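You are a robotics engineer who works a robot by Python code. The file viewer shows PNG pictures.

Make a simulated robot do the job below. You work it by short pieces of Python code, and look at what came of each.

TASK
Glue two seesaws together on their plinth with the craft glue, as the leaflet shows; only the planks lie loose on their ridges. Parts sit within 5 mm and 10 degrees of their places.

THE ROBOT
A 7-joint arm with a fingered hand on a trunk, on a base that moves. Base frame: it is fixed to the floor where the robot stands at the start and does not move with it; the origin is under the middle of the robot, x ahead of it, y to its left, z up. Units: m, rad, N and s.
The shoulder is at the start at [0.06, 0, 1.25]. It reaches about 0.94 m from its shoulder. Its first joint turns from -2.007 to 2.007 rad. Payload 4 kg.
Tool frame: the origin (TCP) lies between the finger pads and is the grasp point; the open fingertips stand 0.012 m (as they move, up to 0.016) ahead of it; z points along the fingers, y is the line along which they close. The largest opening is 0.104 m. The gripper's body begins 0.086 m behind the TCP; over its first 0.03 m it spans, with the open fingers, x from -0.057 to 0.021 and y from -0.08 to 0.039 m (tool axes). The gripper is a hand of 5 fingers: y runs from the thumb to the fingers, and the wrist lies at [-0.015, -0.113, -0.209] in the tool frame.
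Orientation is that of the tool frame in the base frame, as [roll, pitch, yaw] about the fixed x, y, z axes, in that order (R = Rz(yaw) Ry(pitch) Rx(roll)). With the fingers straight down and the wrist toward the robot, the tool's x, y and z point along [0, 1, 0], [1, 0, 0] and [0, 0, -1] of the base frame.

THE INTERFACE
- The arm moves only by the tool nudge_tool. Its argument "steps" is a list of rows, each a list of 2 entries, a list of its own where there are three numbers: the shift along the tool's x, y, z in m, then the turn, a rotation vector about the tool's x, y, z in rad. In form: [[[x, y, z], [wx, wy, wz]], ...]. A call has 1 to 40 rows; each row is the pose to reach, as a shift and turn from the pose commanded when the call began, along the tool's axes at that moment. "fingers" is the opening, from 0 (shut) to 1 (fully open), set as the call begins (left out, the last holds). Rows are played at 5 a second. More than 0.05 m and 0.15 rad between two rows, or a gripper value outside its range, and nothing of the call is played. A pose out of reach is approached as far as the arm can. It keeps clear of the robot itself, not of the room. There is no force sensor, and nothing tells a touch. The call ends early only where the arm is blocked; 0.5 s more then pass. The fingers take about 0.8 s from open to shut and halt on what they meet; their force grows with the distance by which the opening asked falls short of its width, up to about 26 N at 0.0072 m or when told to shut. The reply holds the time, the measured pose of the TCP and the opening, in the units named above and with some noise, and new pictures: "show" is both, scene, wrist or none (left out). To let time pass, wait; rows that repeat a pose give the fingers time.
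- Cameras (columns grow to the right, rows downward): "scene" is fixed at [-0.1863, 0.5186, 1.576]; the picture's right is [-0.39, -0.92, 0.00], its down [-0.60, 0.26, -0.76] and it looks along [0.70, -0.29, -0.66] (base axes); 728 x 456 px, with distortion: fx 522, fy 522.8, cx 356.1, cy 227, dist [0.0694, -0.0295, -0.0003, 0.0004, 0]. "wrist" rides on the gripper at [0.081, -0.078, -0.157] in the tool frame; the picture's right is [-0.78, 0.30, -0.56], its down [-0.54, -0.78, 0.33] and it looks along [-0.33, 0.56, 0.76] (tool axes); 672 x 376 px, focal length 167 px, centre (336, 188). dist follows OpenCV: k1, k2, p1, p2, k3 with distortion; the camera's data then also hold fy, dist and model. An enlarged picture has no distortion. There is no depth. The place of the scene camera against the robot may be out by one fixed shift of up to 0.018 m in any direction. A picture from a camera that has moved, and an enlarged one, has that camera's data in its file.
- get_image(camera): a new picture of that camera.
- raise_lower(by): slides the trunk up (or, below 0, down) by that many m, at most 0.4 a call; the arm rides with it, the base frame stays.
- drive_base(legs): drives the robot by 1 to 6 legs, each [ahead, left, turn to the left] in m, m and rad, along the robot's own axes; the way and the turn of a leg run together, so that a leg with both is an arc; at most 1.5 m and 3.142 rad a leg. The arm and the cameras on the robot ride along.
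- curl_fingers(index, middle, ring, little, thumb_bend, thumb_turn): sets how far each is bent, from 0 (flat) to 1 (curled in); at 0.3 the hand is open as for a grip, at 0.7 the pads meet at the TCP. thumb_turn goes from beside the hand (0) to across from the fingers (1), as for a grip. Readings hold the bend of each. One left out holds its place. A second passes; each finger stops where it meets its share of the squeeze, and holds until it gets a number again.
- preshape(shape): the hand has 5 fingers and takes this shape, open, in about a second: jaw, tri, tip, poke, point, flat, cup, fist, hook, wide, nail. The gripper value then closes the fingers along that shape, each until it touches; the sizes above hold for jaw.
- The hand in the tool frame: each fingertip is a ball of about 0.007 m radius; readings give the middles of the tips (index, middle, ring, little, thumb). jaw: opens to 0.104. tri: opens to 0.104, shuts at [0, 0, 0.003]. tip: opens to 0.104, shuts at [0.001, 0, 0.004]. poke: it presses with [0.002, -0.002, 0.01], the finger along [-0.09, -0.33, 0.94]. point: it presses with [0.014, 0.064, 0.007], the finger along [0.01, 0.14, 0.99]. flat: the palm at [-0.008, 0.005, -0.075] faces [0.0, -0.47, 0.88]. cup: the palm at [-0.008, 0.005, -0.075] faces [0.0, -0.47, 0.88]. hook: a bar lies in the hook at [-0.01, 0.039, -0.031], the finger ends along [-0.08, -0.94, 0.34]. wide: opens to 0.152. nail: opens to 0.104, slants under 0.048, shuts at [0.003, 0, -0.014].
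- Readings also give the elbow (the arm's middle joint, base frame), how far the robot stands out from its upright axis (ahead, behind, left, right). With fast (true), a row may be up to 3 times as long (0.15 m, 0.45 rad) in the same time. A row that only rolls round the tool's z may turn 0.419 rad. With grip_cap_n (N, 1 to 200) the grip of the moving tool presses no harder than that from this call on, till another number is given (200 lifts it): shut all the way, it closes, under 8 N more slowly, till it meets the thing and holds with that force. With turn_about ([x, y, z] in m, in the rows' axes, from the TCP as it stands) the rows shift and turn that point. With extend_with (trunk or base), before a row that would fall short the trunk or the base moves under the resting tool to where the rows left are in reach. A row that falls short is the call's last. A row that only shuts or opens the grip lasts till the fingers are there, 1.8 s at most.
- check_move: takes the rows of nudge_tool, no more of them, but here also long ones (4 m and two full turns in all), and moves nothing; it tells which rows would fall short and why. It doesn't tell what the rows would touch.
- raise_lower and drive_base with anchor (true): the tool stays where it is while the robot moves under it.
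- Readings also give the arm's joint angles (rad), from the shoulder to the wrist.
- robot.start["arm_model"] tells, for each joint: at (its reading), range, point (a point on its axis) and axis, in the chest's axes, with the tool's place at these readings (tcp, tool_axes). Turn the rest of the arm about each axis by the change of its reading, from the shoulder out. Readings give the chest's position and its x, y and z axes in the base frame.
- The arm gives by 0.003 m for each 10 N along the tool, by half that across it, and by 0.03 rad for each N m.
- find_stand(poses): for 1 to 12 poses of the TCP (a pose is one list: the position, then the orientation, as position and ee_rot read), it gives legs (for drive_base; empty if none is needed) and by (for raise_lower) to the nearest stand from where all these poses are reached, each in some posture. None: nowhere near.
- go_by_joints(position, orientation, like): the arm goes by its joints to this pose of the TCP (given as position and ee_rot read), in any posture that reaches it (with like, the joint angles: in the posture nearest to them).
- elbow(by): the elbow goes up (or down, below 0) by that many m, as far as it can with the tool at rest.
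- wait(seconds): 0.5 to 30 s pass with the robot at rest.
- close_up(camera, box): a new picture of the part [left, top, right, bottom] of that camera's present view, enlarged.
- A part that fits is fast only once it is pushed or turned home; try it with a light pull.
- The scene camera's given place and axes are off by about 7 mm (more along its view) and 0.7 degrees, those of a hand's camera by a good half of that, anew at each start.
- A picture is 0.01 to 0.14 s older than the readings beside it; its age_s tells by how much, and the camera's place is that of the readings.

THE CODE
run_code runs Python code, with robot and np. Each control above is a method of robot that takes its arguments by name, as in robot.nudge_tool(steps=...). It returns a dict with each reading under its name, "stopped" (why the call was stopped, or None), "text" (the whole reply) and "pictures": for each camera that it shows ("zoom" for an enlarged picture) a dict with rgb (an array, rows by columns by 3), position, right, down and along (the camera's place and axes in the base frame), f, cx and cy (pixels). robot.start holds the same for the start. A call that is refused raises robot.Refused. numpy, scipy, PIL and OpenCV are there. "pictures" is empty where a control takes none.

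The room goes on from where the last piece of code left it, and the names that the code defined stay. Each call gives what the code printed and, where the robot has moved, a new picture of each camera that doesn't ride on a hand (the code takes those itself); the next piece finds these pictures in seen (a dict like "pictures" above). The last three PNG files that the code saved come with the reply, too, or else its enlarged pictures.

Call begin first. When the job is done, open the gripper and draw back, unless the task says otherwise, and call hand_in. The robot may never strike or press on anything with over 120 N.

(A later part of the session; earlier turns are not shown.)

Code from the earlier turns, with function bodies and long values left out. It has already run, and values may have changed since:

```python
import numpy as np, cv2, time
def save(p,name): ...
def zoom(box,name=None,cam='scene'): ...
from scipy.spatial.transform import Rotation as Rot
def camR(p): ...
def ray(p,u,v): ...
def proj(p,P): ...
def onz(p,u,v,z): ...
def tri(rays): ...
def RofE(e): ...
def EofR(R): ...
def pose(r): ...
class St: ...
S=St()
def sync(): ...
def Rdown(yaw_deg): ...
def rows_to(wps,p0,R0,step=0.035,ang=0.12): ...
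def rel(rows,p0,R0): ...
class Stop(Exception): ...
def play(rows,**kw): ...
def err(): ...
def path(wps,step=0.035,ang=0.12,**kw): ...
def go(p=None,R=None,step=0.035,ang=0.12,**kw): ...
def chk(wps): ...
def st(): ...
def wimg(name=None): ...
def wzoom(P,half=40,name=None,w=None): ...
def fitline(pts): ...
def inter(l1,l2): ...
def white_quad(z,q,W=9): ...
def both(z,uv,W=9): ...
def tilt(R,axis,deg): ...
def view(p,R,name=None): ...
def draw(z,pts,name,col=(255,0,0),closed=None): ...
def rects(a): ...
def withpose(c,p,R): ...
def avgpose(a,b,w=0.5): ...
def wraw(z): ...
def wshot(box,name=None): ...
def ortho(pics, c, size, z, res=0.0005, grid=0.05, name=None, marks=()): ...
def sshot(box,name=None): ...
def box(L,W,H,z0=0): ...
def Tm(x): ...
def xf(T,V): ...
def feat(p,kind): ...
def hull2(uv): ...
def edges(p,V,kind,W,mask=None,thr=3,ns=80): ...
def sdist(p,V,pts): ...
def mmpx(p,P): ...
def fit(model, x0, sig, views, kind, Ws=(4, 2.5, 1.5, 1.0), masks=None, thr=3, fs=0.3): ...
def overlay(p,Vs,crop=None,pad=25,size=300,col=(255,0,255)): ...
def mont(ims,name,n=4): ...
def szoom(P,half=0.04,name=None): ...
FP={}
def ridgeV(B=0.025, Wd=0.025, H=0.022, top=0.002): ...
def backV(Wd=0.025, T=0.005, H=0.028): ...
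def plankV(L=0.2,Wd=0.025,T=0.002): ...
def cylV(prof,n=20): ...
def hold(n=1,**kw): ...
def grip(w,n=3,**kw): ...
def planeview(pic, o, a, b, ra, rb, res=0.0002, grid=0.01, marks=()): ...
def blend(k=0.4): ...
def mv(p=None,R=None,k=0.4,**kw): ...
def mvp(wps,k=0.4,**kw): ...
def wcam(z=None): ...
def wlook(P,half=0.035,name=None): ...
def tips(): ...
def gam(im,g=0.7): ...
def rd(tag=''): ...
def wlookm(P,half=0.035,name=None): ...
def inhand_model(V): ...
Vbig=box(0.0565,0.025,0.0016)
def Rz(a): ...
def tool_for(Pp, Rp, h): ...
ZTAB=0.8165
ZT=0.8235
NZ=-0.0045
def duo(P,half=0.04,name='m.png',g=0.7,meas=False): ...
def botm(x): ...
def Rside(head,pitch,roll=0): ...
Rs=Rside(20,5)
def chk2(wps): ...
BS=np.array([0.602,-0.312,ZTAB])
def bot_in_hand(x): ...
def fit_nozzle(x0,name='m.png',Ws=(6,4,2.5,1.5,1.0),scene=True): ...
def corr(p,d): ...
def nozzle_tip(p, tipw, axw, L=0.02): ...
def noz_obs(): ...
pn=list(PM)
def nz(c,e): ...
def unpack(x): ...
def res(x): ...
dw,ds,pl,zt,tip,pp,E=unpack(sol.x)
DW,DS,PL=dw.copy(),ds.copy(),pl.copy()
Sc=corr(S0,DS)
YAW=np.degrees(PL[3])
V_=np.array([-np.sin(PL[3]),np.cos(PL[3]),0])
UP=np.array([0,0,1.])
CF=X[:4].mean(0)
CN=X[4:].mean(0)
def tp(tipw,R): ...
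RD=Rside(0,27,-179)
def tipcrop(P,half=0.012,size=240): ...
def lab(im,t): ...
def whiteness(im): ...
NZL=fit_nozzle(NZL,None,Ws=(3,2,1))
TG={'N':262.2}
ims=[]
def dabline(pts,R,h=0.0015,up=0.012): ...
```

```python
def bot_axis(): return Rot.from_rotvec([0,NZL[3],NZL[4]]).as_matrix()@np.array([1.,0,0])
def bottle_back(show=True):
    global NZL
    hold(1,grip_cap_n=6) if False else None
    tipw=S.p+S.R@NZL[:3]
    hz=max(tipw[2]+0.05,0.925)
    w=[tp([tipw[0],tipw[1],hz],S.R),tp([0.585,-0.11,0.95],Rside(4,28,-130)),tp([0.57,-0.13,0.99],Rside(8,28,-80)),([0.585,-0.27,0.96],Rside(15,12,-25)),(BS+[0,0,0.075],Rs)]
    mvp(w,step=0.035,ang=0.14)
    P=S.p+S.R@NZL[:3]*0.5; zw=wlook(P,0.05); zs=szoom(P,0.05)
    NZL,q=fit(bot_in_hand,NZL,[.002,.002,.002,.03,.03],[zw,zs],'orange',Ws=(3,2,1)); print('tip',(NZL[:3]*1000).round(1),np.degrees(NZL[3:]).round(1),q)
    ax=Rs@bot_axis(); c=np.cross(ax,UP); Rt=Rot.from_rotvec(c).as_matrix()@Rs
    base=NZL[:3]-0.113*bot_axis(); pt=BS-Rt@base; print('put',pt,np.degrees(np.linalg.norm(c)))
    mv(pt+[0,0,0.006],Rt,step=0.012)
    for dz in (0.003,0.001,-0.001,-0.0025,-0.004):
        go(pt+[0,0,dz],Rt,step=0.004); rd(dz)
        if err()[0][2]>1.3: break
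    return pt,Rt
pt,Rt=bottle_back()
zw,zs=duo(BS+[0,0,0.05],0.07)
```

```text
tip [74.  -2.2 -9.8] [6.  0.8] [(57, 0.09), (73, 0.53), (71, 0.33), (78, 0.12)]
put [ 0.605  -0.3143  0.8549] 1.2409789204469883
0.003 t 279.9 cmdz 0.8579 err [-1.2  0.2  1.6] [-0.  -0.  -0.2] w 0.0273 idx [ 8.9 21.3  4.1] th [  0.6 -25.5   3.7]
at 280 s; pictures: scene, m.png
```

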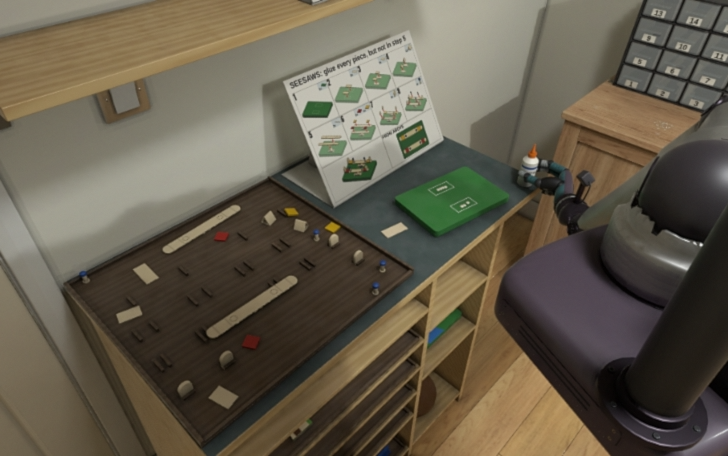

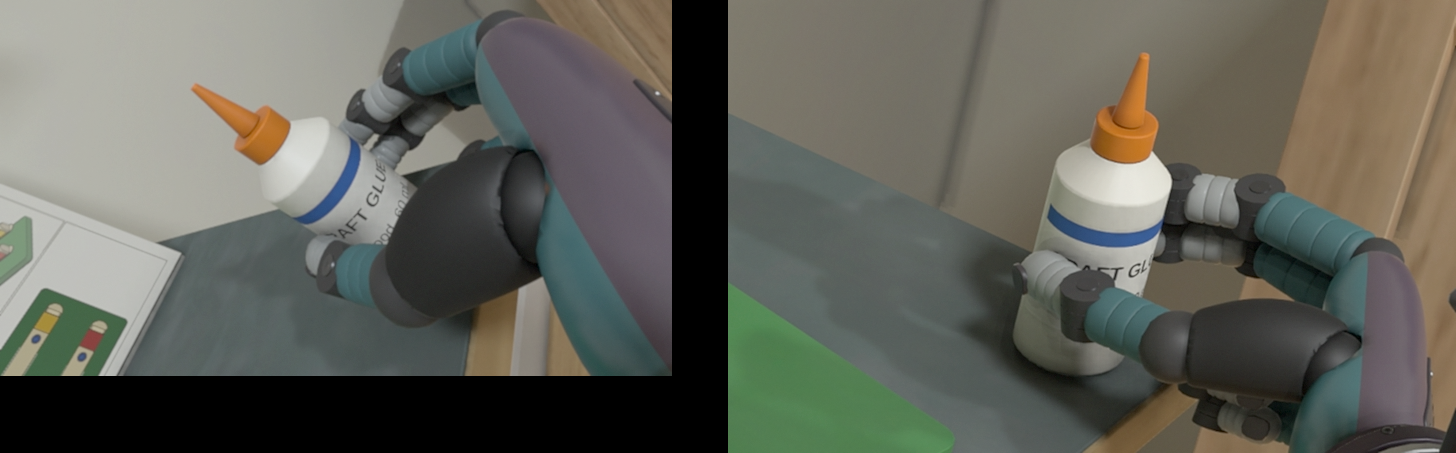

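```python
go(pt+[0,0,0.001],Rt); rd()
def bottle_release():
    if err()[0][2]>1.5: go(S.p+[0,0,(err()[0][2]-0.7)/1000])
    grip(0.044,2); grip(0.064,2)
    Rb_=S.R; back=S.p-0.07*Rb_[:,2]
    mvp([(back,Rb_,0.02),(back+[0,0,0.11],Rb_),([0.54,-0.25,1.0],Rside(15,50,-50))],ang=0.145,step=0.045)
bottle_release(); st()
zs=szoom(BS+[0,0,0.06],0.07)
xb,q=fit(botm,[*BS,0,0,0],[.004,.004,0,0,0,0],[zs],['white','orange','orange']); print(xb[:3],q)
GL=[]
def glue_look(P=CF):
    z=szoom(P,0.03); u,v=proj(z,P)[0]; im=cv2.getRectSubPix(z['rgb'],(220,140),(float(u),float(v))); return lab(im,S.r['clock'])
GL.append(glue_look())
mont([overlay(zs,botm(xb))]+GL,'m.png')
```

```text
t 280.6 cmdz 0.8559 err [-0.6  1.3  2.8] [-0.  -0.2 -0.2] w 0.0273 idx [ 8.9 21.3  4.1] th [  0.6 -25.5   3.7]
t 287.2 p [0.5379, -0.2498, 1.0009] w 0.0651 err mm [-1.3  0.1  0.5] deg [-0.06  0.04  0.14] 
  q [0.955, 1.012, 0.222, 1.965, -0.679, -0.998, 0.408] elbow [0.2304, -0.2423, 1.4368] trunk [-0.834, 0.156] base [-0.0005, 0.001, 0.002]
[ 0.6067 -0.3161  0.8165] [(58, 0.2), (46, 0.23), (67, 0.09)]
at 287 s; pictures: scene, m.png
```

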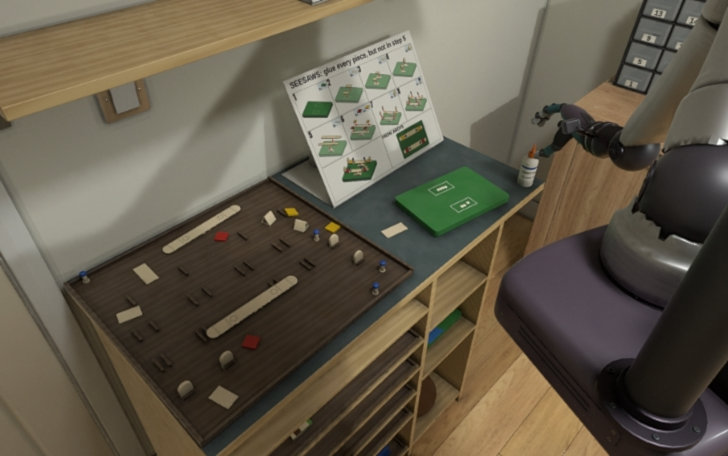

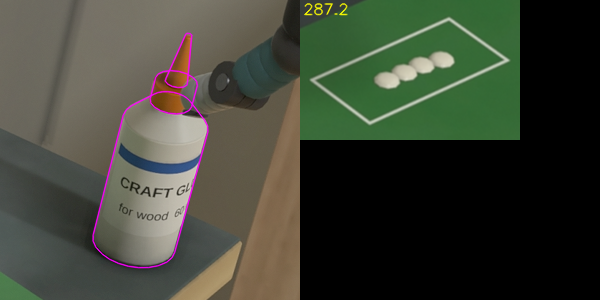

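```python
def partm(V): return lambda x:[xf(Tm(x),V)]
def hover_flat(x,V,kind,yaw,w,h=0.018,via=(),xoff=0.002):
    Rg=Rdown(yaw); tgt=np.array(x[:3])-Rg@np.array([xoff,0,NZ])
    mvp(list(via)+[(tgt+[0,0,0.07],Rg),(tgt+[0,0,h],Rg,0.03)],step=0.045,ang=0.14,fingers=w/0.104)
    zw=wlook(np.array(x[:3]),0.03)
    xx,q=fit(partm(V),x[:6],[.003,.003,0,0,0,.08],[zw],kind,Ws=(3,2,1))
    print('fit',xx[:3],np.degrees(xx[5]).round(1),q,'moved',((xx-x[:6])[:2]*1000).round(1))
    return xx,overlay(zw,partm(V)(xx))
def take_flat(x,yaw,xoff=0.002,press=0.001,lift=0.03,cap=5):
    Rg=Rdown(yaw); tgt=np.array(x[:3])-Rg@np.array([xoff,0,NZ])
    path([(tgt+[0,0,0.003],Rg,0.008),(tgt-[0,0,press],Rg,0.003)]); rd('down')
    hold(2,fingers=0.0,grip_cap_n=cap); rd('shut')
    go(S.p+[0,0,lift],step=0.008); rd('up')
def inhand(V,kind,h0,scene=True,sig=(.004,.004,.003,.05,.05,.1),half=0.03,Ws=(4,2.5,1.5,1.0)):
    m=inhand_model(V); c=m(h0)[0].mean(0)
    views=[wlook(c,half)]+([szoom(c,half)] if scene else [])
    h,q=fit(m,h0,sig,views,kind,Ws=Ws); print('in hand',(h[:3]*1000).round(1),np.degrees(h[3:]).round(1),q)
    return h,[overlay(v,m(h)) for v in views]
robot.preshape(shape='nail')
x=FP['plC'].copy(); x[2]=ZTAB
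xx,im0=hover_flat(x,Vbig,'wood',np.degrees(x[5])-90,0.035,via=[([0.56,-0.08,0.97],Rdown(5))])
take_flat(xx,np.degrees(xx[5])-90,lift=0.024)
mvp([(S.p+[0,0,0.04],S.R),(CN+[0,0,0.04],Rdown(YAW)),(CN+[0,0,0.012],Rdown(YAW),0.015)])
h,ims=inhand(Vbig,'wood',[0.002,0.002,0.0045,0,0,0])
GL.append(glue_look())
mont([im0]+ims+GL,'m.png',5)
```

```text
fit [0.5791 0.0622 0.8165] 100.2 [(72, 0.09)] moved [ 2.9 -1.5]
down t 293.0 cmdz 0.8110 err [0.4 0.9 2.3] [-0.  -0.2  0. ] w 0.0366 idx [  1.7  24.6 -14.5] th [  0.9 -26.7 -15. ]
shut t 294.3 cmdz 0.8110 err [-0.1  1.2  1.9] [ 0.1 -0.2 -0.1] w 0.0206 idx [  3.3  11.8 -14.3] th [  1.6 -23.7 -15.5]
up t 295.5 cmdz 0.8350 err [ 0.5  0.5 -0.7] [ 0.1 -0.   0.1] w 0.0186 idx [  2.8  13.6 -13.1] th [  2.9 -20.7 -13.9]
in hand [2.6 2.  3.6] [0.9 1.9 0.6] [(65, 0.15), (68, 0.13)]
at 299 s; pictures: scene, m.png
```

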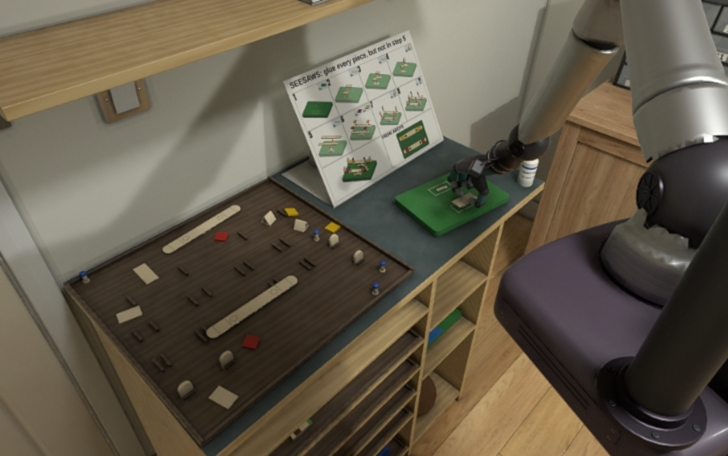

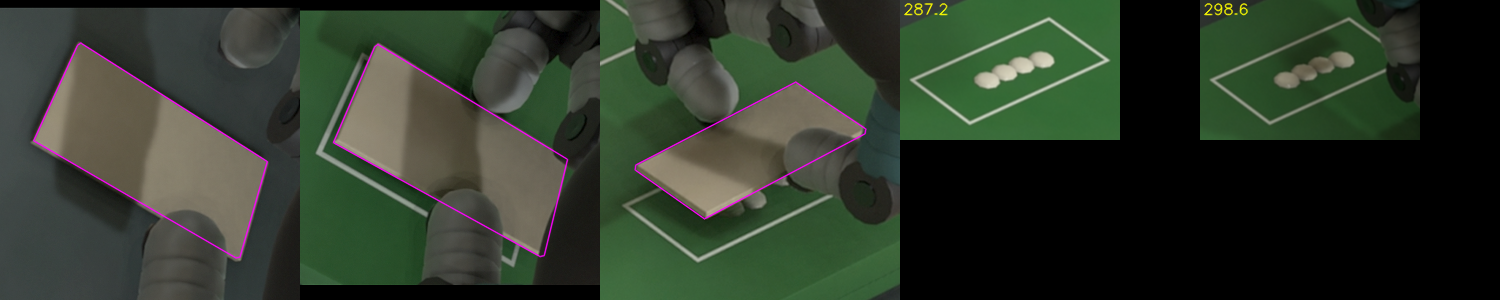

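```python
def set_flat(Pp,yawp,h,V,kind,fixtilt=False,holdn=5,wopen=0.034,steps=(0.001,-0.0005,-0.002,-0.0035),Rp=None,check=True):
    Rpart=Rz(np.radians(yawp)) if Rp is None else Rp
    h0=np.array(h,float).copy()
    if not fixtilt: h0[3:5]=0
    pt,Rt=tool_for(Pp,Rpart,h0); nrm=Rpart[:,2]
    mv(pt+nrm*0.004,Rt,step=0.008,k=0.25)
    if check:
        zs=szoom(Pp,0.03); c=np.array(Pp)+nrm*0.004
        m=lambda y:[xf((c+Rpart@[y[0],y[1],0],Rpart@Rz(y[2])),V)]
        y,q=fit(m,[0,0,0],[.003,.003,.05],[zs],kind,Ws=(3,2,1)); print('scene says off',(y[:2]*1000).round(1),np.degrees(y[2]).round(1),q)
    for dz in steps:
        go(pt+nrm*dz,Rt,step=0.004); rd(dz)
        if err()[0]@nrm>1.4: break
    hold(holdn)
    return pt,Rt
def let_go(w=0.034,up=0.03,nrm=UP):
    e=err()[0]@nrm
    if e>1.0: go(S.p+nrm*(e-0.3)/1000)
    grip(w,2); mv(S.p+nrm*up,step=0.012)
def check_flat(Pp,yawp,V,kind,wrist=True):
    views=([wlook(Pp,0.03)] if wrist else [])+[szoom(Pp,0.03)]; Rpart=Rz(np.radians(yawp))
    m=lambda y:[xf((np.array(Pp)+Rpart@[y[0],y[1],0],Rpart@Rz(y[2])),V)]; ims=[]
    for v in views:
        y,q=fit(m,[0,0,0],[.003,.003,.05],[v],kind,Ws=(3,2,1)); print('placed off',(y[:2]*1000).round(1),np.degrees(y[2]).round(1),q); ims.append(overlay(v,m(y)))
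    return ims
pt,Rt=set_flat(CN,YAW+90,h,Vbig,'woodg'); TG['N_set']=S.r['clock']
let_go(up=0.04)
ims=check_flat(CN,YAW+90,Vbig,'woodg'); GL.append(glue_look())
mont(ims+GL[-1:],'m.png',5)
```

```text
scene says off [-1.1  0.5] 1.5 [(69, 0.07)]
0.001 t 300.2 cmdz 0.8392 err [ 1.1  0.2 -0.6] [-0.1  0.1  0.1] w 0.0181 idx [  2.8  13.6 -13.1] th [  2.  -22.3 -14.1]
-0.0005 t 300.5 cmdz 0.8377 err [1.  0.2 0.7] [-0.1  0.1  0.1] w 0.0181 idx [  2.8  13.6 -13.1] th [  2.  -22.3 -14.1]
-0.002 t 301.2 cmdz 0.8362 err [1.5 0.5 0.7] [-0.1  0.   0.1] w 0.0186 idx [  2.8  13.6 -13.1] th [  2.  -22.3 -14.1]
-0.0035 t 301.5 cmdz 0.8347 err [1.5 0.5 2. ] [-0.1  0.   0.1] w 0.0186 idx [  2.8  13.6 -13.1] th [  2.  -22.3 -14.1]
placed off [1.  0.7] 0.8 [(63, 0.33)]
placed off [-0.  -0.1] -0.0 [(80, 0.17)]
at 306 s; pictures: scene, m.png
```

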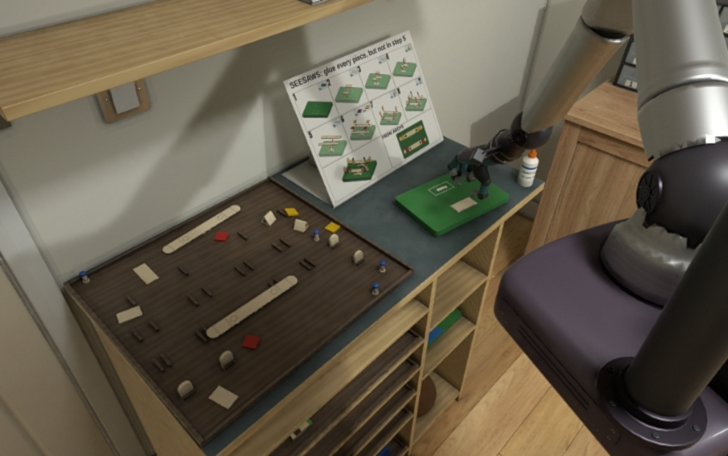

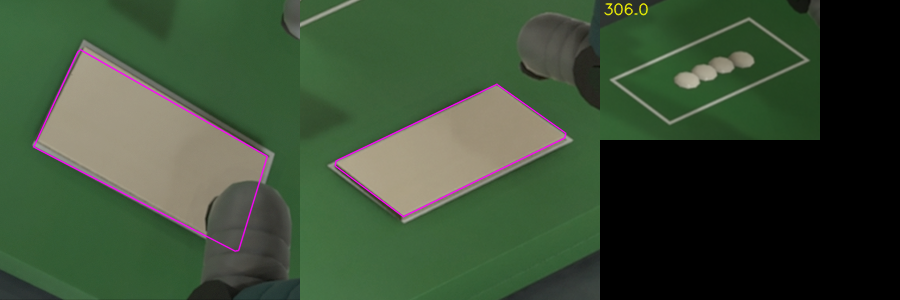

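```python
def press_at(P,yaw,depth=0.0025,n=7,nrm=UP,Rg=None):
    Rg=Rdown(yaw) if Rg is None else Rg; tgt=np.array(P)-Rg@np.array([0.003,0,NZ])
    path([(tgt+nrm*0.012,Rg,0.02),(tgt+nrm*0.012,Rg),(tgt+nrm*0.003,Rg,0.006),(tgt-nrm*depth,Rg,0.003)]+[(tgt-nrm*depth,Rg)]*n,fingers=0.06); rd('press')
    mv(tgt+nrm*0.03,Rg,step=0.012)
press_at(CN+[0,0,0.0016],YAW)
mv([0.5,-0.02,0.97],Rdown(20),step=0.045)
GL.append(glue_look()); GL.append(glue_look(CN))
NN=np.array([0.9232,0.3843,0]); TT=np.array([-0.3843,0.9232,0])
pA=np.array([0.6517,0.5846,ZT+NZ]); RA=Rdown(110.4)
r=robot.find_stand(poses=[[*pA,*EofR(RA)],[*(pA+[0,0,0.06]),*EofR(RA)]]); print(r['text'])
for uv in ((497,278),(493,312),(520,257),(600,455)):
    print(uv,[ (onz(Sc,*uv,z)[:2].round(3).tolist()) for z in (1.0,1.05,1.1)])
print('cabinet front: ',[ (uv,) for uv in ()])
wf=wcam(wimg('w.png'))
mont(GL,'m.png',5)
```

```text
press t 308.8 cmdz 0.8364 err [1.4 0.1 0.2] [-0.1 -0.1  0.1] w 0.0071 idx [  3.3   9.5 -13.8] th [  1.6 -12.4 -14.5]
legs: [[0.3, 0.9, 0.0]]
by: -0.1
(497, 278) [[0.23, 0.075], [0.194, 0.112], [0.158, 0.149]]
(493, 312) [[0.177, 0.121], [0.145, 0.154], [0.114, 0.187]]
(520, 257) [[0.254, 0.014], [0.216, 0.056], [0.178, 0.098]]
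(600, 455) [[-0.043, 0.134], [-0.056, 0.166], [-0.069, 0.198]]
cabinet front:  []
at 312 s; pictures: scene, w.png, m.png
```

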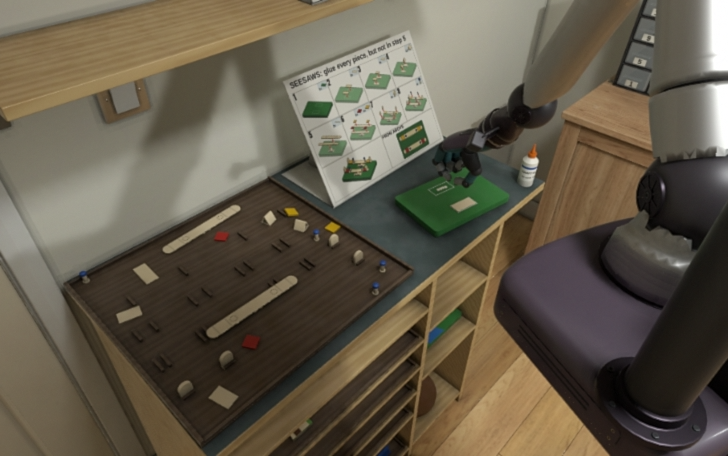

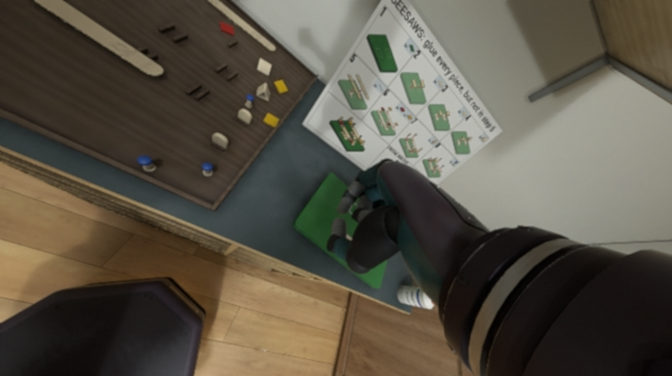

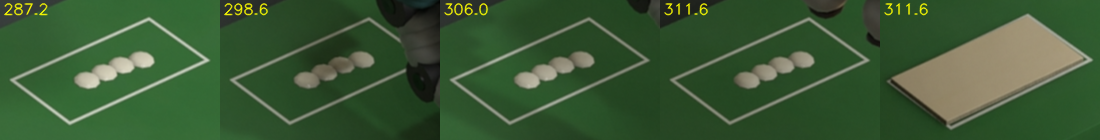

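```python
AM=robot.start['arm_model']; AP=np.array(AM['point']);AX=np.array(AM['axis']);AX/=np.linalg.norm(AX,axis=1)[:,None];Q0=np.array(AM['at']);QR=np.array(AM['range'])
TCP0=np.array(AM['tcp']);TR0=np.array(AM['tool_axes']).T
def rod(a,t):
    K=np.array([[0,-a[2],a[1]],[a[2],0,-a[0]],[-a[1],a[0],0]]); return np.eye(3)+np.sin(t)*K+(1-np.cos(t))*K@K
def fk(q):
    R=np.eye(3);t=np.zeros(3);P=[];A=[]
    for i in range(7):
        P.append(R@AP[i]+t);A.append(R@AX[i]); Ri=rod(AX[i],q[i]-Q0[i]); t=R@(AP[i]-Ri@AP[i])+t; R=R@Ri
    return R@TCP0+t,R@TR0,np.array(P),np.array(A)
def ik(p,R,q,n=60):
    q=np.array(q,float)
    for it in range(n):
        pc,Rc,P,A=fk(q); e=np.r_[p-pc,0.3*Rot.from_matrix(R@Rc.T).as_rotvec()]
        if np.abs(e).max()<2e-4: return q,True
        J=np.vstack([np.cross(A,pc-P).T,0.3*A.T]); free=np.ones(7,bool)
        for k in range(2):
            Jf=J*free; dq=Jf.T@np.linalg.solve(Jf@Jf.T+1e-4*np.eye(6),e)
            free&=~(((q<=QR[:,0]+1e-6)&(dq<0))|((q>=QR[:,1]-1e-6)&(dq>0)))
        dq*=min(1,0.4/np.abs(dq).max()); q=np.clip(q+dq,QR[:,0],QR[:,1])
    return q,False
def sols(p,R,base,zc=1.25,N=25,seed=0):
    rng=np.random.default_rng(seed); Rb_=Rz(base[2]); o=np.array([base[0],base[1],zc]); out=[]
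    for k in range(N):
        q,ok=ik(Rb_.T@(p-o),Rb_.T@R,rng.uniform(QR[:,0]*0.8,QR[:,1]*0.8))
        if ok: out.append((min((q-QR[:,0]).min(),(QR[:,1]-q).min()),q,Rb_@fk(q)[2][3]+o))
    return sorted(out,key=lambda s:-s[0])
r=S.r; pc,Rc,P,A=fk(r['joint angles']); print(pc+r['chest position'],r['position'],P[3]+r['chest position'],r['elbow'])
for t in (0.1,0.25,0.4,0.55):
  for zc in (1.25,1.1):
    b=0.10*NN+t*TT; s=sols(pA,RA,[b[0],b[1],np.radians(22.6)],zc,N=12); print(t,zc,len(s),[(round(m,2),q.round(2).tolist(),e.round(2).tolist()) for m,q,e in s[:1]])
```

```text
[ 0.5016 -0.0191  0.9728] [0.5011, -0.0193, 0.9718] [ 0.2789 -0.1008  1.5091] [0.2784, -0.0997, 1.5094]
0.1 1.25 0 []
0.1 1.1 11 [(np.float64(0.36), [-0.26, 1.54, -0.83, 0.4, -1.62, -1.38, 1.42], [0.39, 0.37, 1.11])]
0.25 1.25 0 []
0.25 1.1 11 [(np.float64(0.37), [0.29, 1.77, 2.05, 0.4, -1.44, 1.5, -1.49], [0.39, 0.33, 1.03])]
0.4 1.25 0 []
0.4 1.1 0 []
0.55 1.25 0 []
0.55 1.1 0 []
at 312 s; pictures: none, as the robot has not moved
```

```python
def resync():
    S.r=robot.wait(seconds=0.5); S.p,S.R=pose(S.r)
def take(r):
    S.r=r; S.p,S.R=pose(r)
    if r['stopped']: print('STOPPED',r['stopped'])
mv([0.5,-0.02,1.16],Rdown(20),step=0.045)
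r=robot.drive_base(legs=[[0,0,np.radians(22.6)],[0.085,0.15,0]]); take(r); print(r['text'])
r=robot.raise_lower(by=-0.17); take(r); st()
b=r['robot x, y, heading']; print('n,t',NN[:2]@b[:2],TT[:2]@b[:2],np.degrees(b[2]))
GL.append(glue_look()); wf=wcam(wimg('w.png'))
mont(GL[-1:],'m.png')
```

```text
clock: 316.2
position: [0.4942, 0.3359, 1.1598]
ee_rot: [-3.141, -0.004, 2.306]
gripper_width: 0.0075
shape: nail
bend: [0.74, 0.93, 0.95, 0.96, 0.5, 1.0]
fingertips: [[0.0029, 0.0114, -0.0141], [-0.009, -0.0041, -0.0468], [-0.0252, -0.0072, -0.0551], [-0.0359, -0.0074, -0.0626], [0.0021, -0.0103, -0.0152]]
joint angles: [1.302, 0.625, 1.363, 2.053, -0.798, 0.424, 0.131]
elbow: [0.207, 0.0289, 1.5365]
trunk travel left (down, up): [-0.834, 0.156]
robot x, y, heading: [0.0239, 0.1713, 0.388]
stands out: [0.551, 0.276, 0.276, 0.276]
chest position: [0.0252, 0.1696, 1.2537]
chest axes: [[0.9256, 0.3786, -0.0012], [-0.3786, 0.9256, -0.0002], [0.001, 0.0006, 1.0]]
t 318.7 p [0.494, 0.3349, 0.9891] w 0.0075 err mm [0. 0. 0.] deg [0. 0. 0.] 
  q [1.302, 0.625, 1.363, 2.051, -0.799, 0.424, 0.131] elbow [0.2036, 0.0307, 1.3704] trunk [-0.664, 0.326] base [0.024, 0.1715, 0.388]
n,t 0.08806425000000001 0.14910560000000003 22.230762451075943
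at 319 s; pictures: scene, w.png, m.png
```

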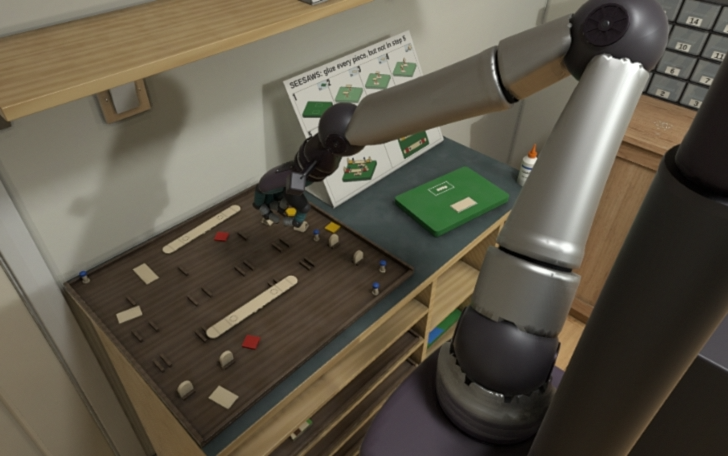

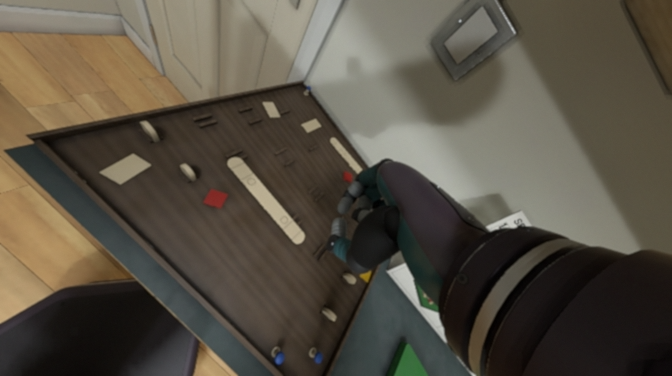

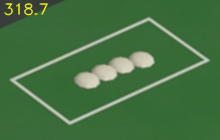

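```python
Vseat=box(0.025,0.025,0.0032); Vsm=box(0.040,0.025,0.0016)
for n_,V,kind in (('redN',Vseat,'red'),('plD',Vsm,'wood')):
    x=np.array([*pp[pn.index(n_)][:2],0.8254,0,0,pp[pn.index(n_)][2]]); zw=wlook(x[:3],0.03)
    xx,q=fit(partm(V),x,[.006,.006,0,0,0,.05],[zw],kind,Ws=(6,4,2,1)); print(n_,((xx-x)[:2]*1000).round(1),q)
sw,e=tri([ray(wf,473,37),ray(Sc,123,101)]); print('switch',sw,e,NN@sw,TT@sw)
cn,e=tri([ray(wf,304,81),ray(Sc,65,285)]); print('tray corner',cn,e,NN@cn,TT@cn)
print(chk2([([0.6,0.5,0.93],Rdown(70)),(pA+[0,0,0.06],RA),(pA,RA)]))
```

```text
redN [-0.6 -1.9] [(80, 0.09)]
plD [-0.2 -2.5] [(80, 0.14)]
switch [0.7691 0.5264 1.1411] [0.007125650569312461, 0.007125650569312026] 0.9123401096688079 0.1904114060969544
tray corner [0.6811 0.7282 0.8299] [0.0019470361829228779, 0.001947036182922849] 0.9086071237047556 0.41052724825512305
every row is in reach
at 319 s; pictures: scene, 565_zoom.png, 566_zoom.png
```

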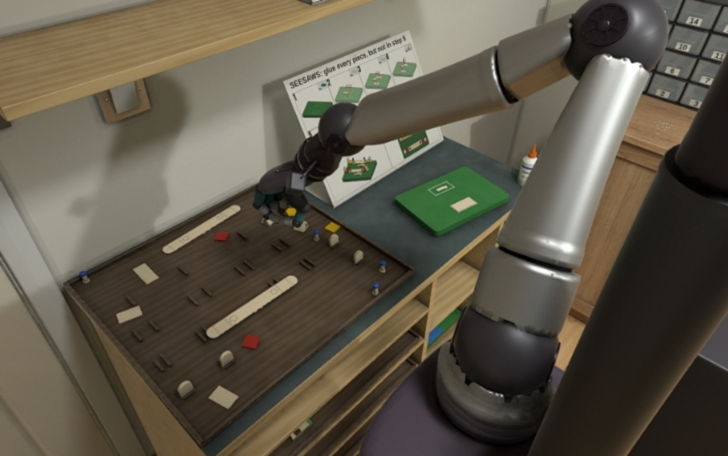

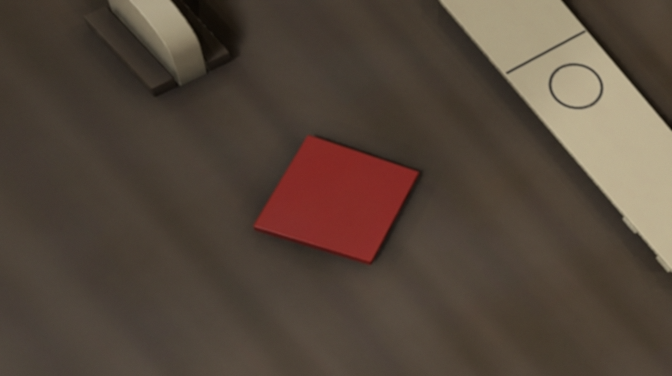

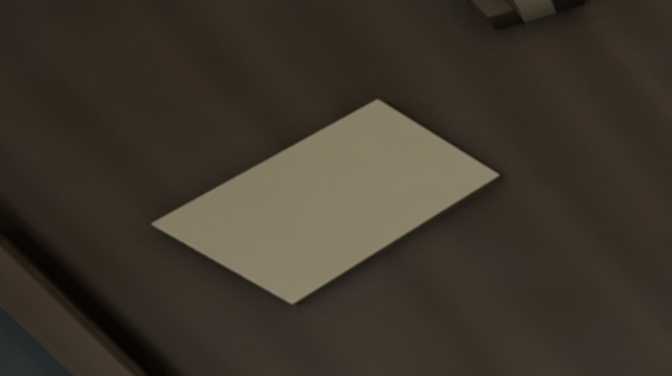

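```python
ZT=0.8245
x=np.array([0.6517,0.5846,ZT,0,0,0.3563])
mv([0.56,0.46,0.94],Rdown(70),step=0.045,ang=0.14,fingers=0.035/0.104); st()
xx,im0=hover_flat(x,Vbig,'wood',110.4,0.035); st()
zs=szoom(xx[:3],0.06); mont([im0,gam(zs['rgb'])],'m.png')
```

```text
t 320.3 p [0.5583, 0.4625, 0.9382] w 0.0349 err mm [-1.   1.5 -1.1] deg [ 0.1   0.   -0.05] 
  q [0.824, 1.082, 1.274, 1.62, -0.897, 0.656, -0.29] elbow [0.3639, 0.0614, 1.2494] trunk [-0.664, 0.326] base [0.0239, 0.1715, 0.388]
fit [0.6505 0.586  0.8245] 20.5 [(72, 0.12)] moved [-1.2  1.4]
t 322.7 p [0.654, 0.5851, 0.8378] w 0.0349 err mm [ 0.3 -0.1 -0.1] deg [-0.02  0.1  -0.12] 
  q [0.108, 1.59, 1.374, 0.318, -0.749, 1.365, -1.426] elbow [0.4167, 0.2863, 1.0804] trunk [-0.664, 0.326] base [0.0239, 0.1715, 0.388]
at 323 s; pictures: scene, m.png
```

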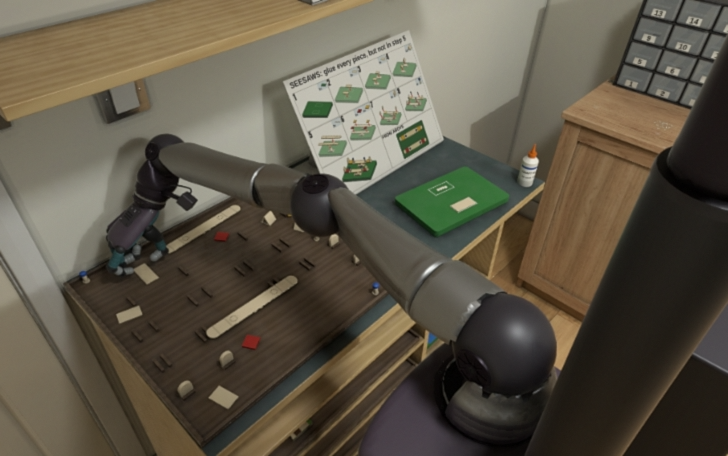

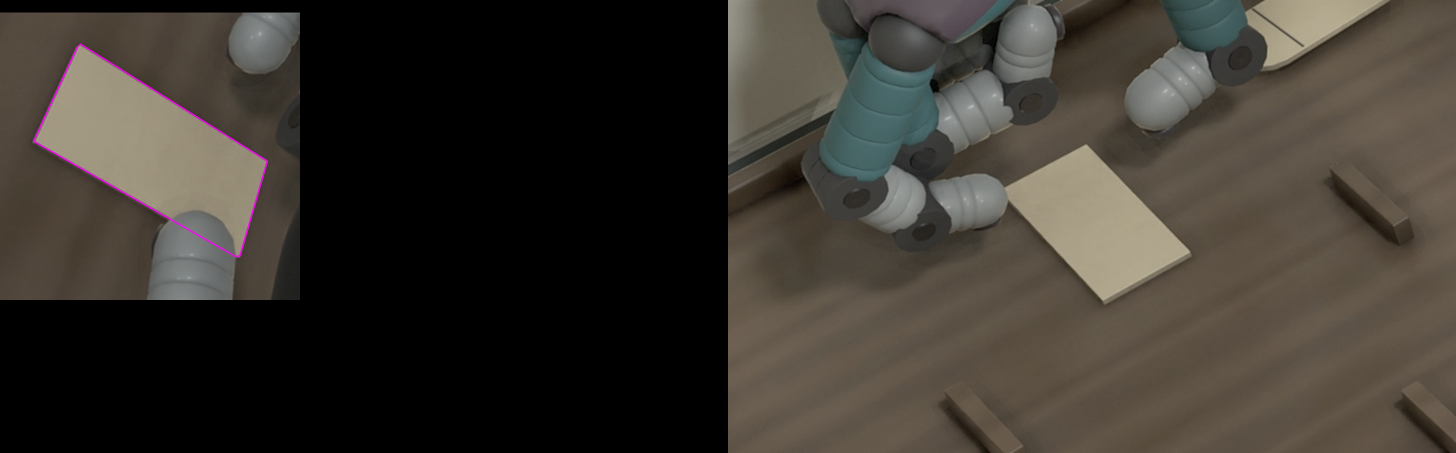

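```python
take_flat(xx,np.degrees(xx[5])+90,lift=0.03)
mv(S.p+[-0.02,-0.02,0.05])
w=[([0.55,0.4,0.94],Rdown(60)),([0.55,0.1,0.94],Rdown(20)),(CF+[0,0,0.06],Rdown(YAW)),(CF+[0,0,0.012],Rdown(YAW),0.015)]
t=chk2(w); print(t)
h,ims=inhand(Vbig,'wood',[0.002,0.002,0.0045,0,0,0],scene=False,sig=(.004,.004,.001,.03,.03,.1))
GL.append(glue_look()); mont(ims+GL[-1:],'m.png')
```

```text
down t 324.6 cmdz 0.8190 err [ 1.6 -1.2  0.4] [-0.3 -0.3  0.2] w 0.0359 idx [  2.5  25.6 -13.7] th [  2.6 -26.4 -15. ]
shut t 326.5 cmdz 0.8190 err [ 0.9 -1.2  1.6] [-0.3 -0.3  0.2] w 0.019 idx [  3.2  16.6 -13.2] th [  3.  -19.2 -14.8]
up t 327.8 cmdz 0.8490 err [ 1.9 -0.9  0.3] [-0.3 -0.3  0.2] w 0.0185 idx [  2.9  17.5 -13.9] th [  3.  -19.2 -14.8]
every row is in reach
in hand [1.6 0.1 4.7] [-0.4 -0.1  1.9] [(62, 0.05)]
at 330 s; pictures: scene, m.png
```

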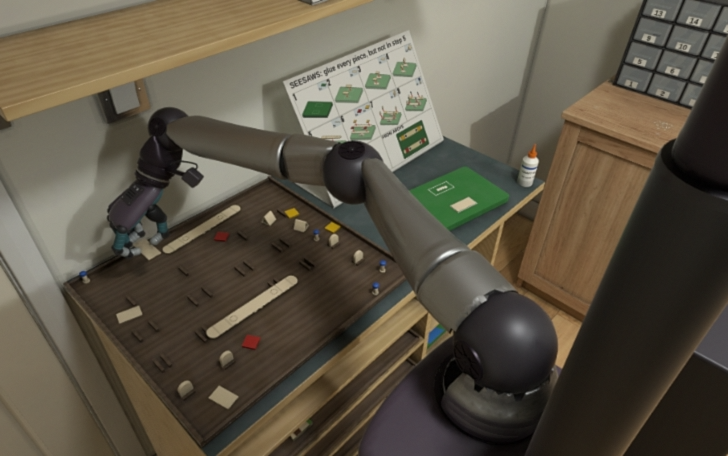

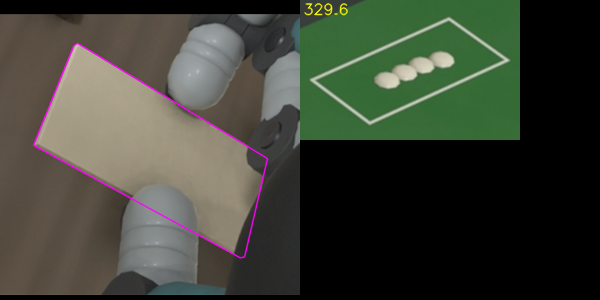

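```python
mvp(w,step=0.04,ang=0.14); st()
h,ims=inhand(Vbig,'woodg',h)
mont(ims,'m.png')
```

```text
t 336.0 p [0.6443, -0.0949, 0.8539] w 0.0176 err mm [0.5 0.2 0. ] deg [ 0.15 -0.03  0.1 ] 
  q [1.573, 1.278, 1.093, 1.299, -0.885, 0.597, -0.393] elbow [0.2041, -0.1207, 1.1853] trunk [-0.664, 0.326] base [0.024, 0.1715, 0.388]
in hand [2.1 1.6 6.9] [-1.6  1.4  0.3] [(51, 0.08), (64, 0.09)]
at 336 s; pictures: scene, m.png
```

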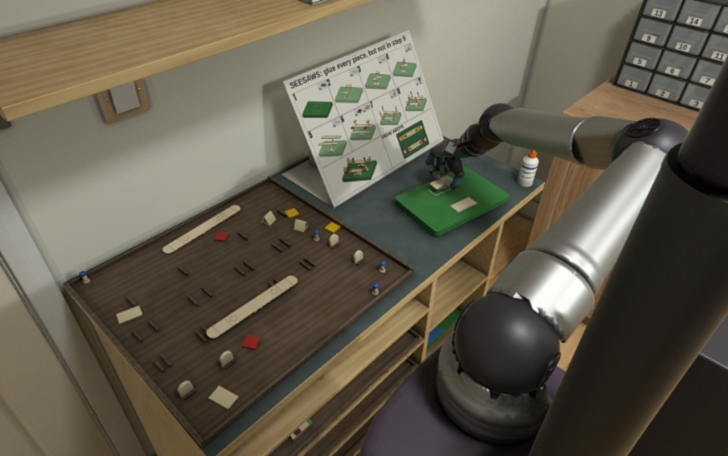

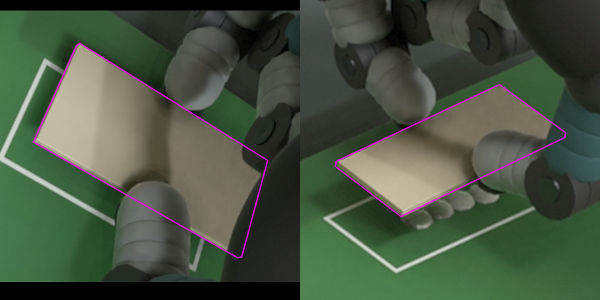

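```python
pt,Rt=set_flat(CF,YAW+90,h,Vbig,'woodg',steps=(0.002,0.0005,-0.001,-0.0025)); TG['F_set']=S.r['clock']
zc=S.r['position'][2]
let_go(up=0.02)
press_at(CF+[0,0,0.0016],YAW,depth=0.0035)
ims=check_flat(CF,YAW+90,Vbig,'woodg'); z=szoom((CF+CN)/2,0.04)
mont(ims+[gam(z['rgb'])],'m.png',5); print(TG)
```

```text
scene says off [-1.6 -1.7] 1.8 [(66, 0.24)]
0.002 t 337.4 cmdz 0.8370 err [ 2.4 -0.   0.7] [-0.2  0.2 -0.1] w 0.0176 idx [  3.   15.7 -12.7] th [  2.1 -18.4 -13.6]
0.0005 t 337.9 cmdz 0.8355 err [ 2.3 -0.2  1.7] [-0.2  0.1 -0.1] w 0.0176 idx [  3.   15.7 -12.7] th [  2.1 -18.4 -13.6]
press t 344.8 cmdz 0.8354 err [1.7 0.2 1.7] [ 0.2 -0.5  0. ] w 0.0067 idx [  2.8  10.  -14.7] th [  3.1 -10.6 -14.8]
placed off [ 1.8 -1. ] 0.3 [(57, 0.02)]
placed off [1.4 1.9] -0.1 [(41, 0.04)]
{'N': 262.2, 'F': 272.3, 'N_set': 302.5, 'F_set': 339.0}
at 346 s; pictures: scene
```

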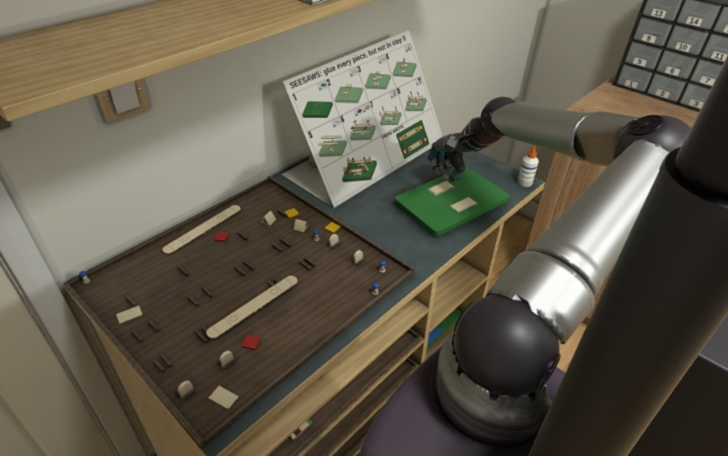

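View /workdir/runs/start0/m.png

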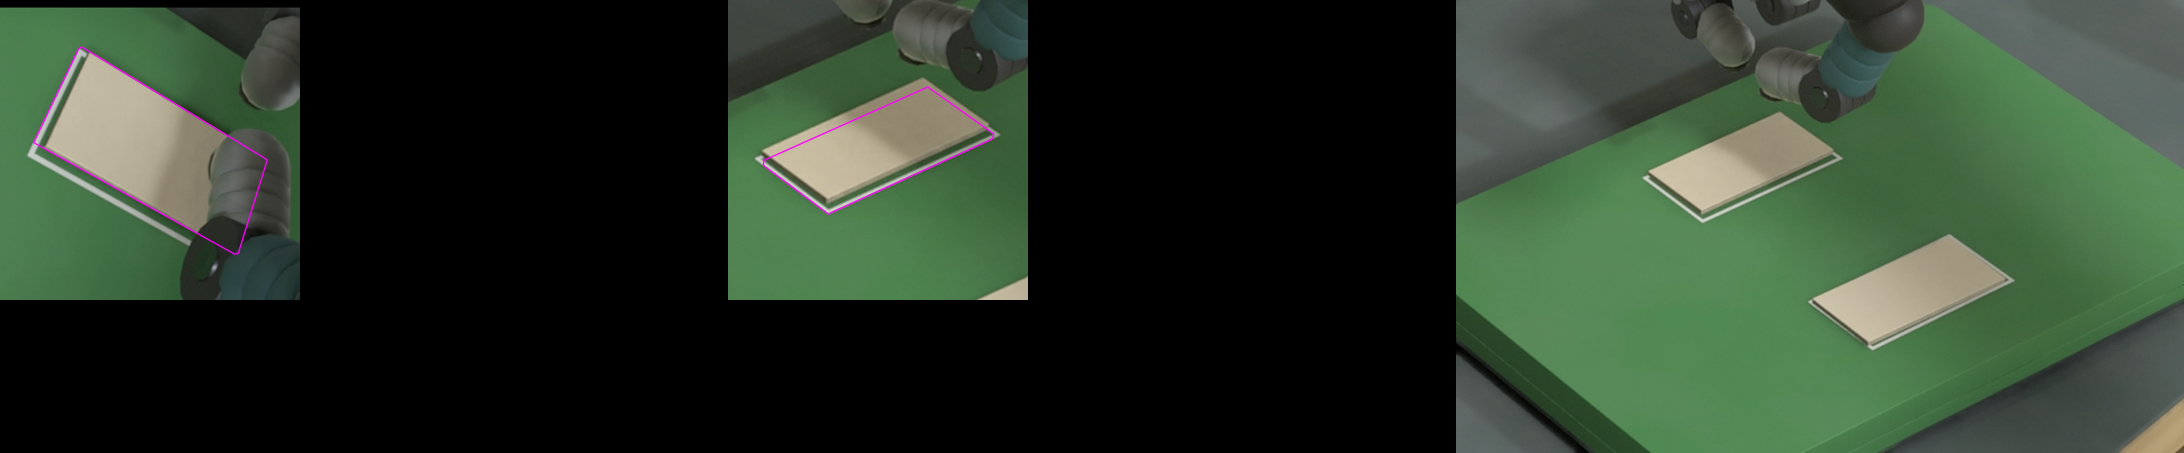

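```python
PCen=(CF+CN)/2
def plinth_view(p,R,half=0.06):
    t=chk2([(p,R)])
    if not t.startswith('every'): print(t); return None
    mv(p,R,step=0.04,ang=0.14); mv(); return wlook(PCen,half)
vA=wlook(PCen,0.055)
mv(S.p+[0,0,0.06])
vB=plinth_view([0.60,-0.17,0.95],Rdown(-75),0.055)
vS=szoom(PCen,0.04)
def outline_pose(v,cen_list=(CF,CN)):
    pass
ims=[]
for C_ in (CF,CN):
    Rpart=Rz(PL[3]+np.pi/2)
    m=lambda y:[xf((C_+Rpart@[y[0],y[1],y[3]],Rpart@Rz(y[2])),Vbig)]
    for views in ([vS],[vB],[vS,vB]):
        y,q=fit(m,[0,0,0,0],[.003,.003,.05,0.003*(len(views)>1)],views,'orange',Ws=(4,3,2,1),thr=2); print((y[[0,1,3]]*1000).round(1),np.degrees(y[2]).round(1),q)
    ims+=[overlay(v,m(y),size=400) for v in views]
mont(ims,'m.png',4)
```

```text
[-0.5 -1.7  0. ] 0.3 [(68, 0.1)]
[-0.4 -2.1  0. ] 0.3 [(80, 0.11)]
[-0.5 -2.  -0.2] 0.3 [(67, 0.12), (80, 0.14)]
[1.7 0.1 0. ] -1.1 [(67, 0.06)]
[ 1.7 -0.4  0. ] -1.1 [(78, 0.17)]
[ 1.6 -0.2 -0.3] -1.1 [(68, 0.08), (78, 0.16)]
at 350 s; pictures: scene, m.png
```

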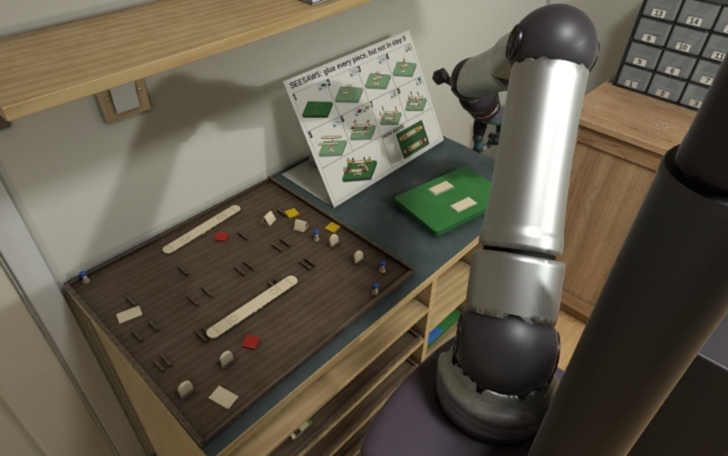

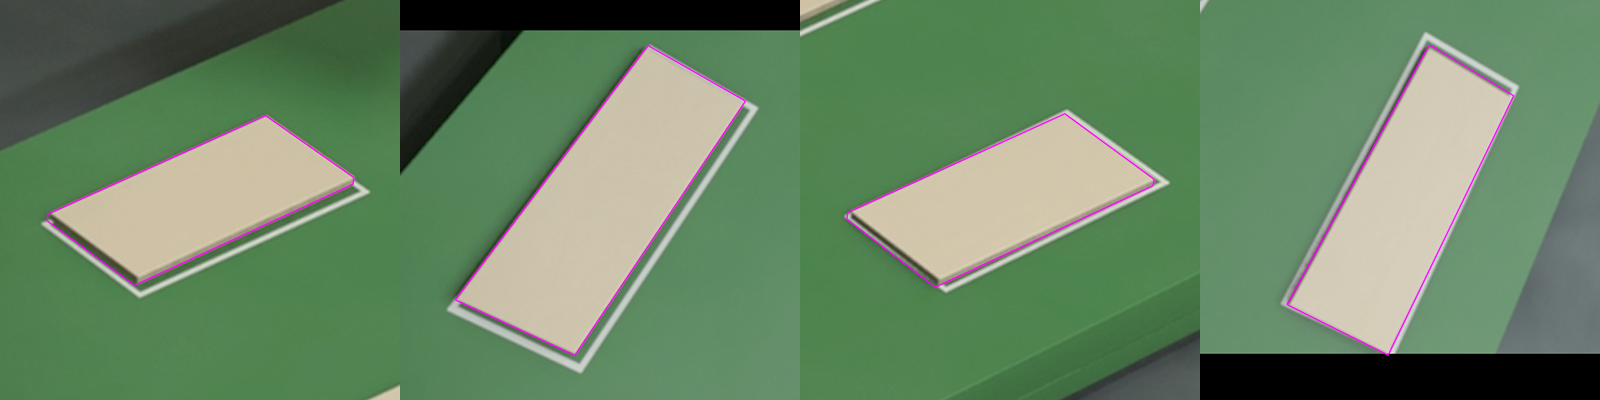

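```python
mvp([([0.56,-0.05,0.96],Rdown(-10)),([0.52,0.3,0.95],Rdown(15)),([0.555,0.60,0.88],Rdown(15))],step=0.045,ang=0.14,fingers=0.035/0.104); st()
x=FP['plB'][:6].copy()
zw=wlook(x[:3],0.035)
mv([0.555,0.52,0.90],Rdown(15)); zs=szoom(x[:3],0.025); zw2=wlook(x[:3],0.035)
xx,q=fit(partm(Vsm),x,[.006,.006,.004,.2,.2,.2],[zw,zs,zw2],'wood',Ws=(8,6,4,2.5,1.5,1)); print(xx[:3],np.degrees(xx[3:]),q)
print(xf(Tm(xx),Vsm)[::2])
mont([overlay(v,partm(Vsm)(xx),size=500,pad=200) for v in (zw,zs,zw2)],'m.png')
```

```text
t 355.6 p [0.5513, 0.6012, 0.8795] w 0.0353 err mm [-2.2  0.7 -0.3] deg [-0.04 -0.1  -0.12] 
  q [-0.077, 0.876, 0.485, 1.487, -1.358, 0.625, 1.508] elbow [0.3224, 0.3121, 1.3079] trunk [-0.664, 0.326] base [0.024, 0.1715, 0.388]
[0.5527 0.6238 0.8291] [-1.5375  3.7858 95.6837] [(15, 0.11), (58, 0.05), (80, 0.18)]
[[0.5671 0.6051 0.8286]
 [0.5423 0.6027 0.8303]
 [0.5631 0.6449 0.8278]
 [0.5383 0.6425 0.8295]]
at 357 s; pictures: scene, m.png
```

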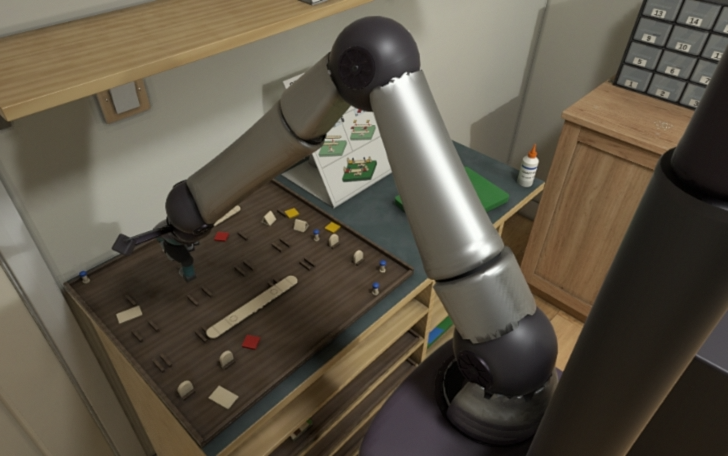

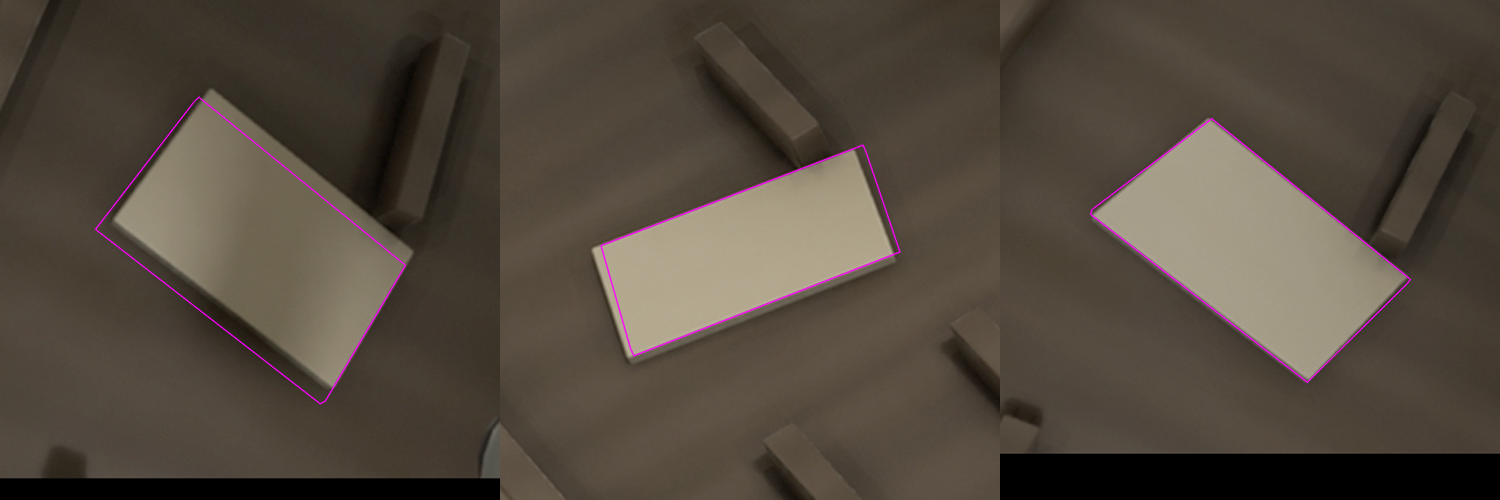

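```python
xx,q=fit(partm(Vsm),[0.556,0.622,ZT,0,0,np.radians(96)],[.006,.006,0,0,0,.2],[zw,zs,zw2],'wood',Ws=(6,4,2.5,1.5,1)); print(xx[:3],np.degrees(xx[5]),q); xB=xx
def footprint(c,yaw,w=0.035):
    Rg=Rdown(yaw); out=[]
    for y0,y1,hw in ((w/2,w/2+0.031,0.008),(-w/2,-w/2-0.039,0.009)):
        out.append(np.array([np.array(c)+Rg@[sx*hw,y,0] for sx,y in((-1,y0),(1,y0),(1,y1),(-1,y1))]))
    return out
dirB=np.array([np.cos(xx[5]),np.sin(xx[5]),0])
o1=ortho([Sc,zs],xx[:2],(0.13,0.12),ZT+0.006,0.00025,grid=0.02,marks=footprint(xx[:3]+0.009*dirB,6))
o2=ortho([zw2,zw],xx[:2],(0.13,0.12),ZT+0.006,0.00025,grid=0.02,marks=footprint(xx[:3]+0.009*dirB,6))
mont([o1,o2],'m.png')
```

```text
[0.5572 0.6254 0.8245] 96.35943934952238 [(47, 0.19), (80, 0.46), (27, 0.27)]
at 357 s; pictures: m.png
```

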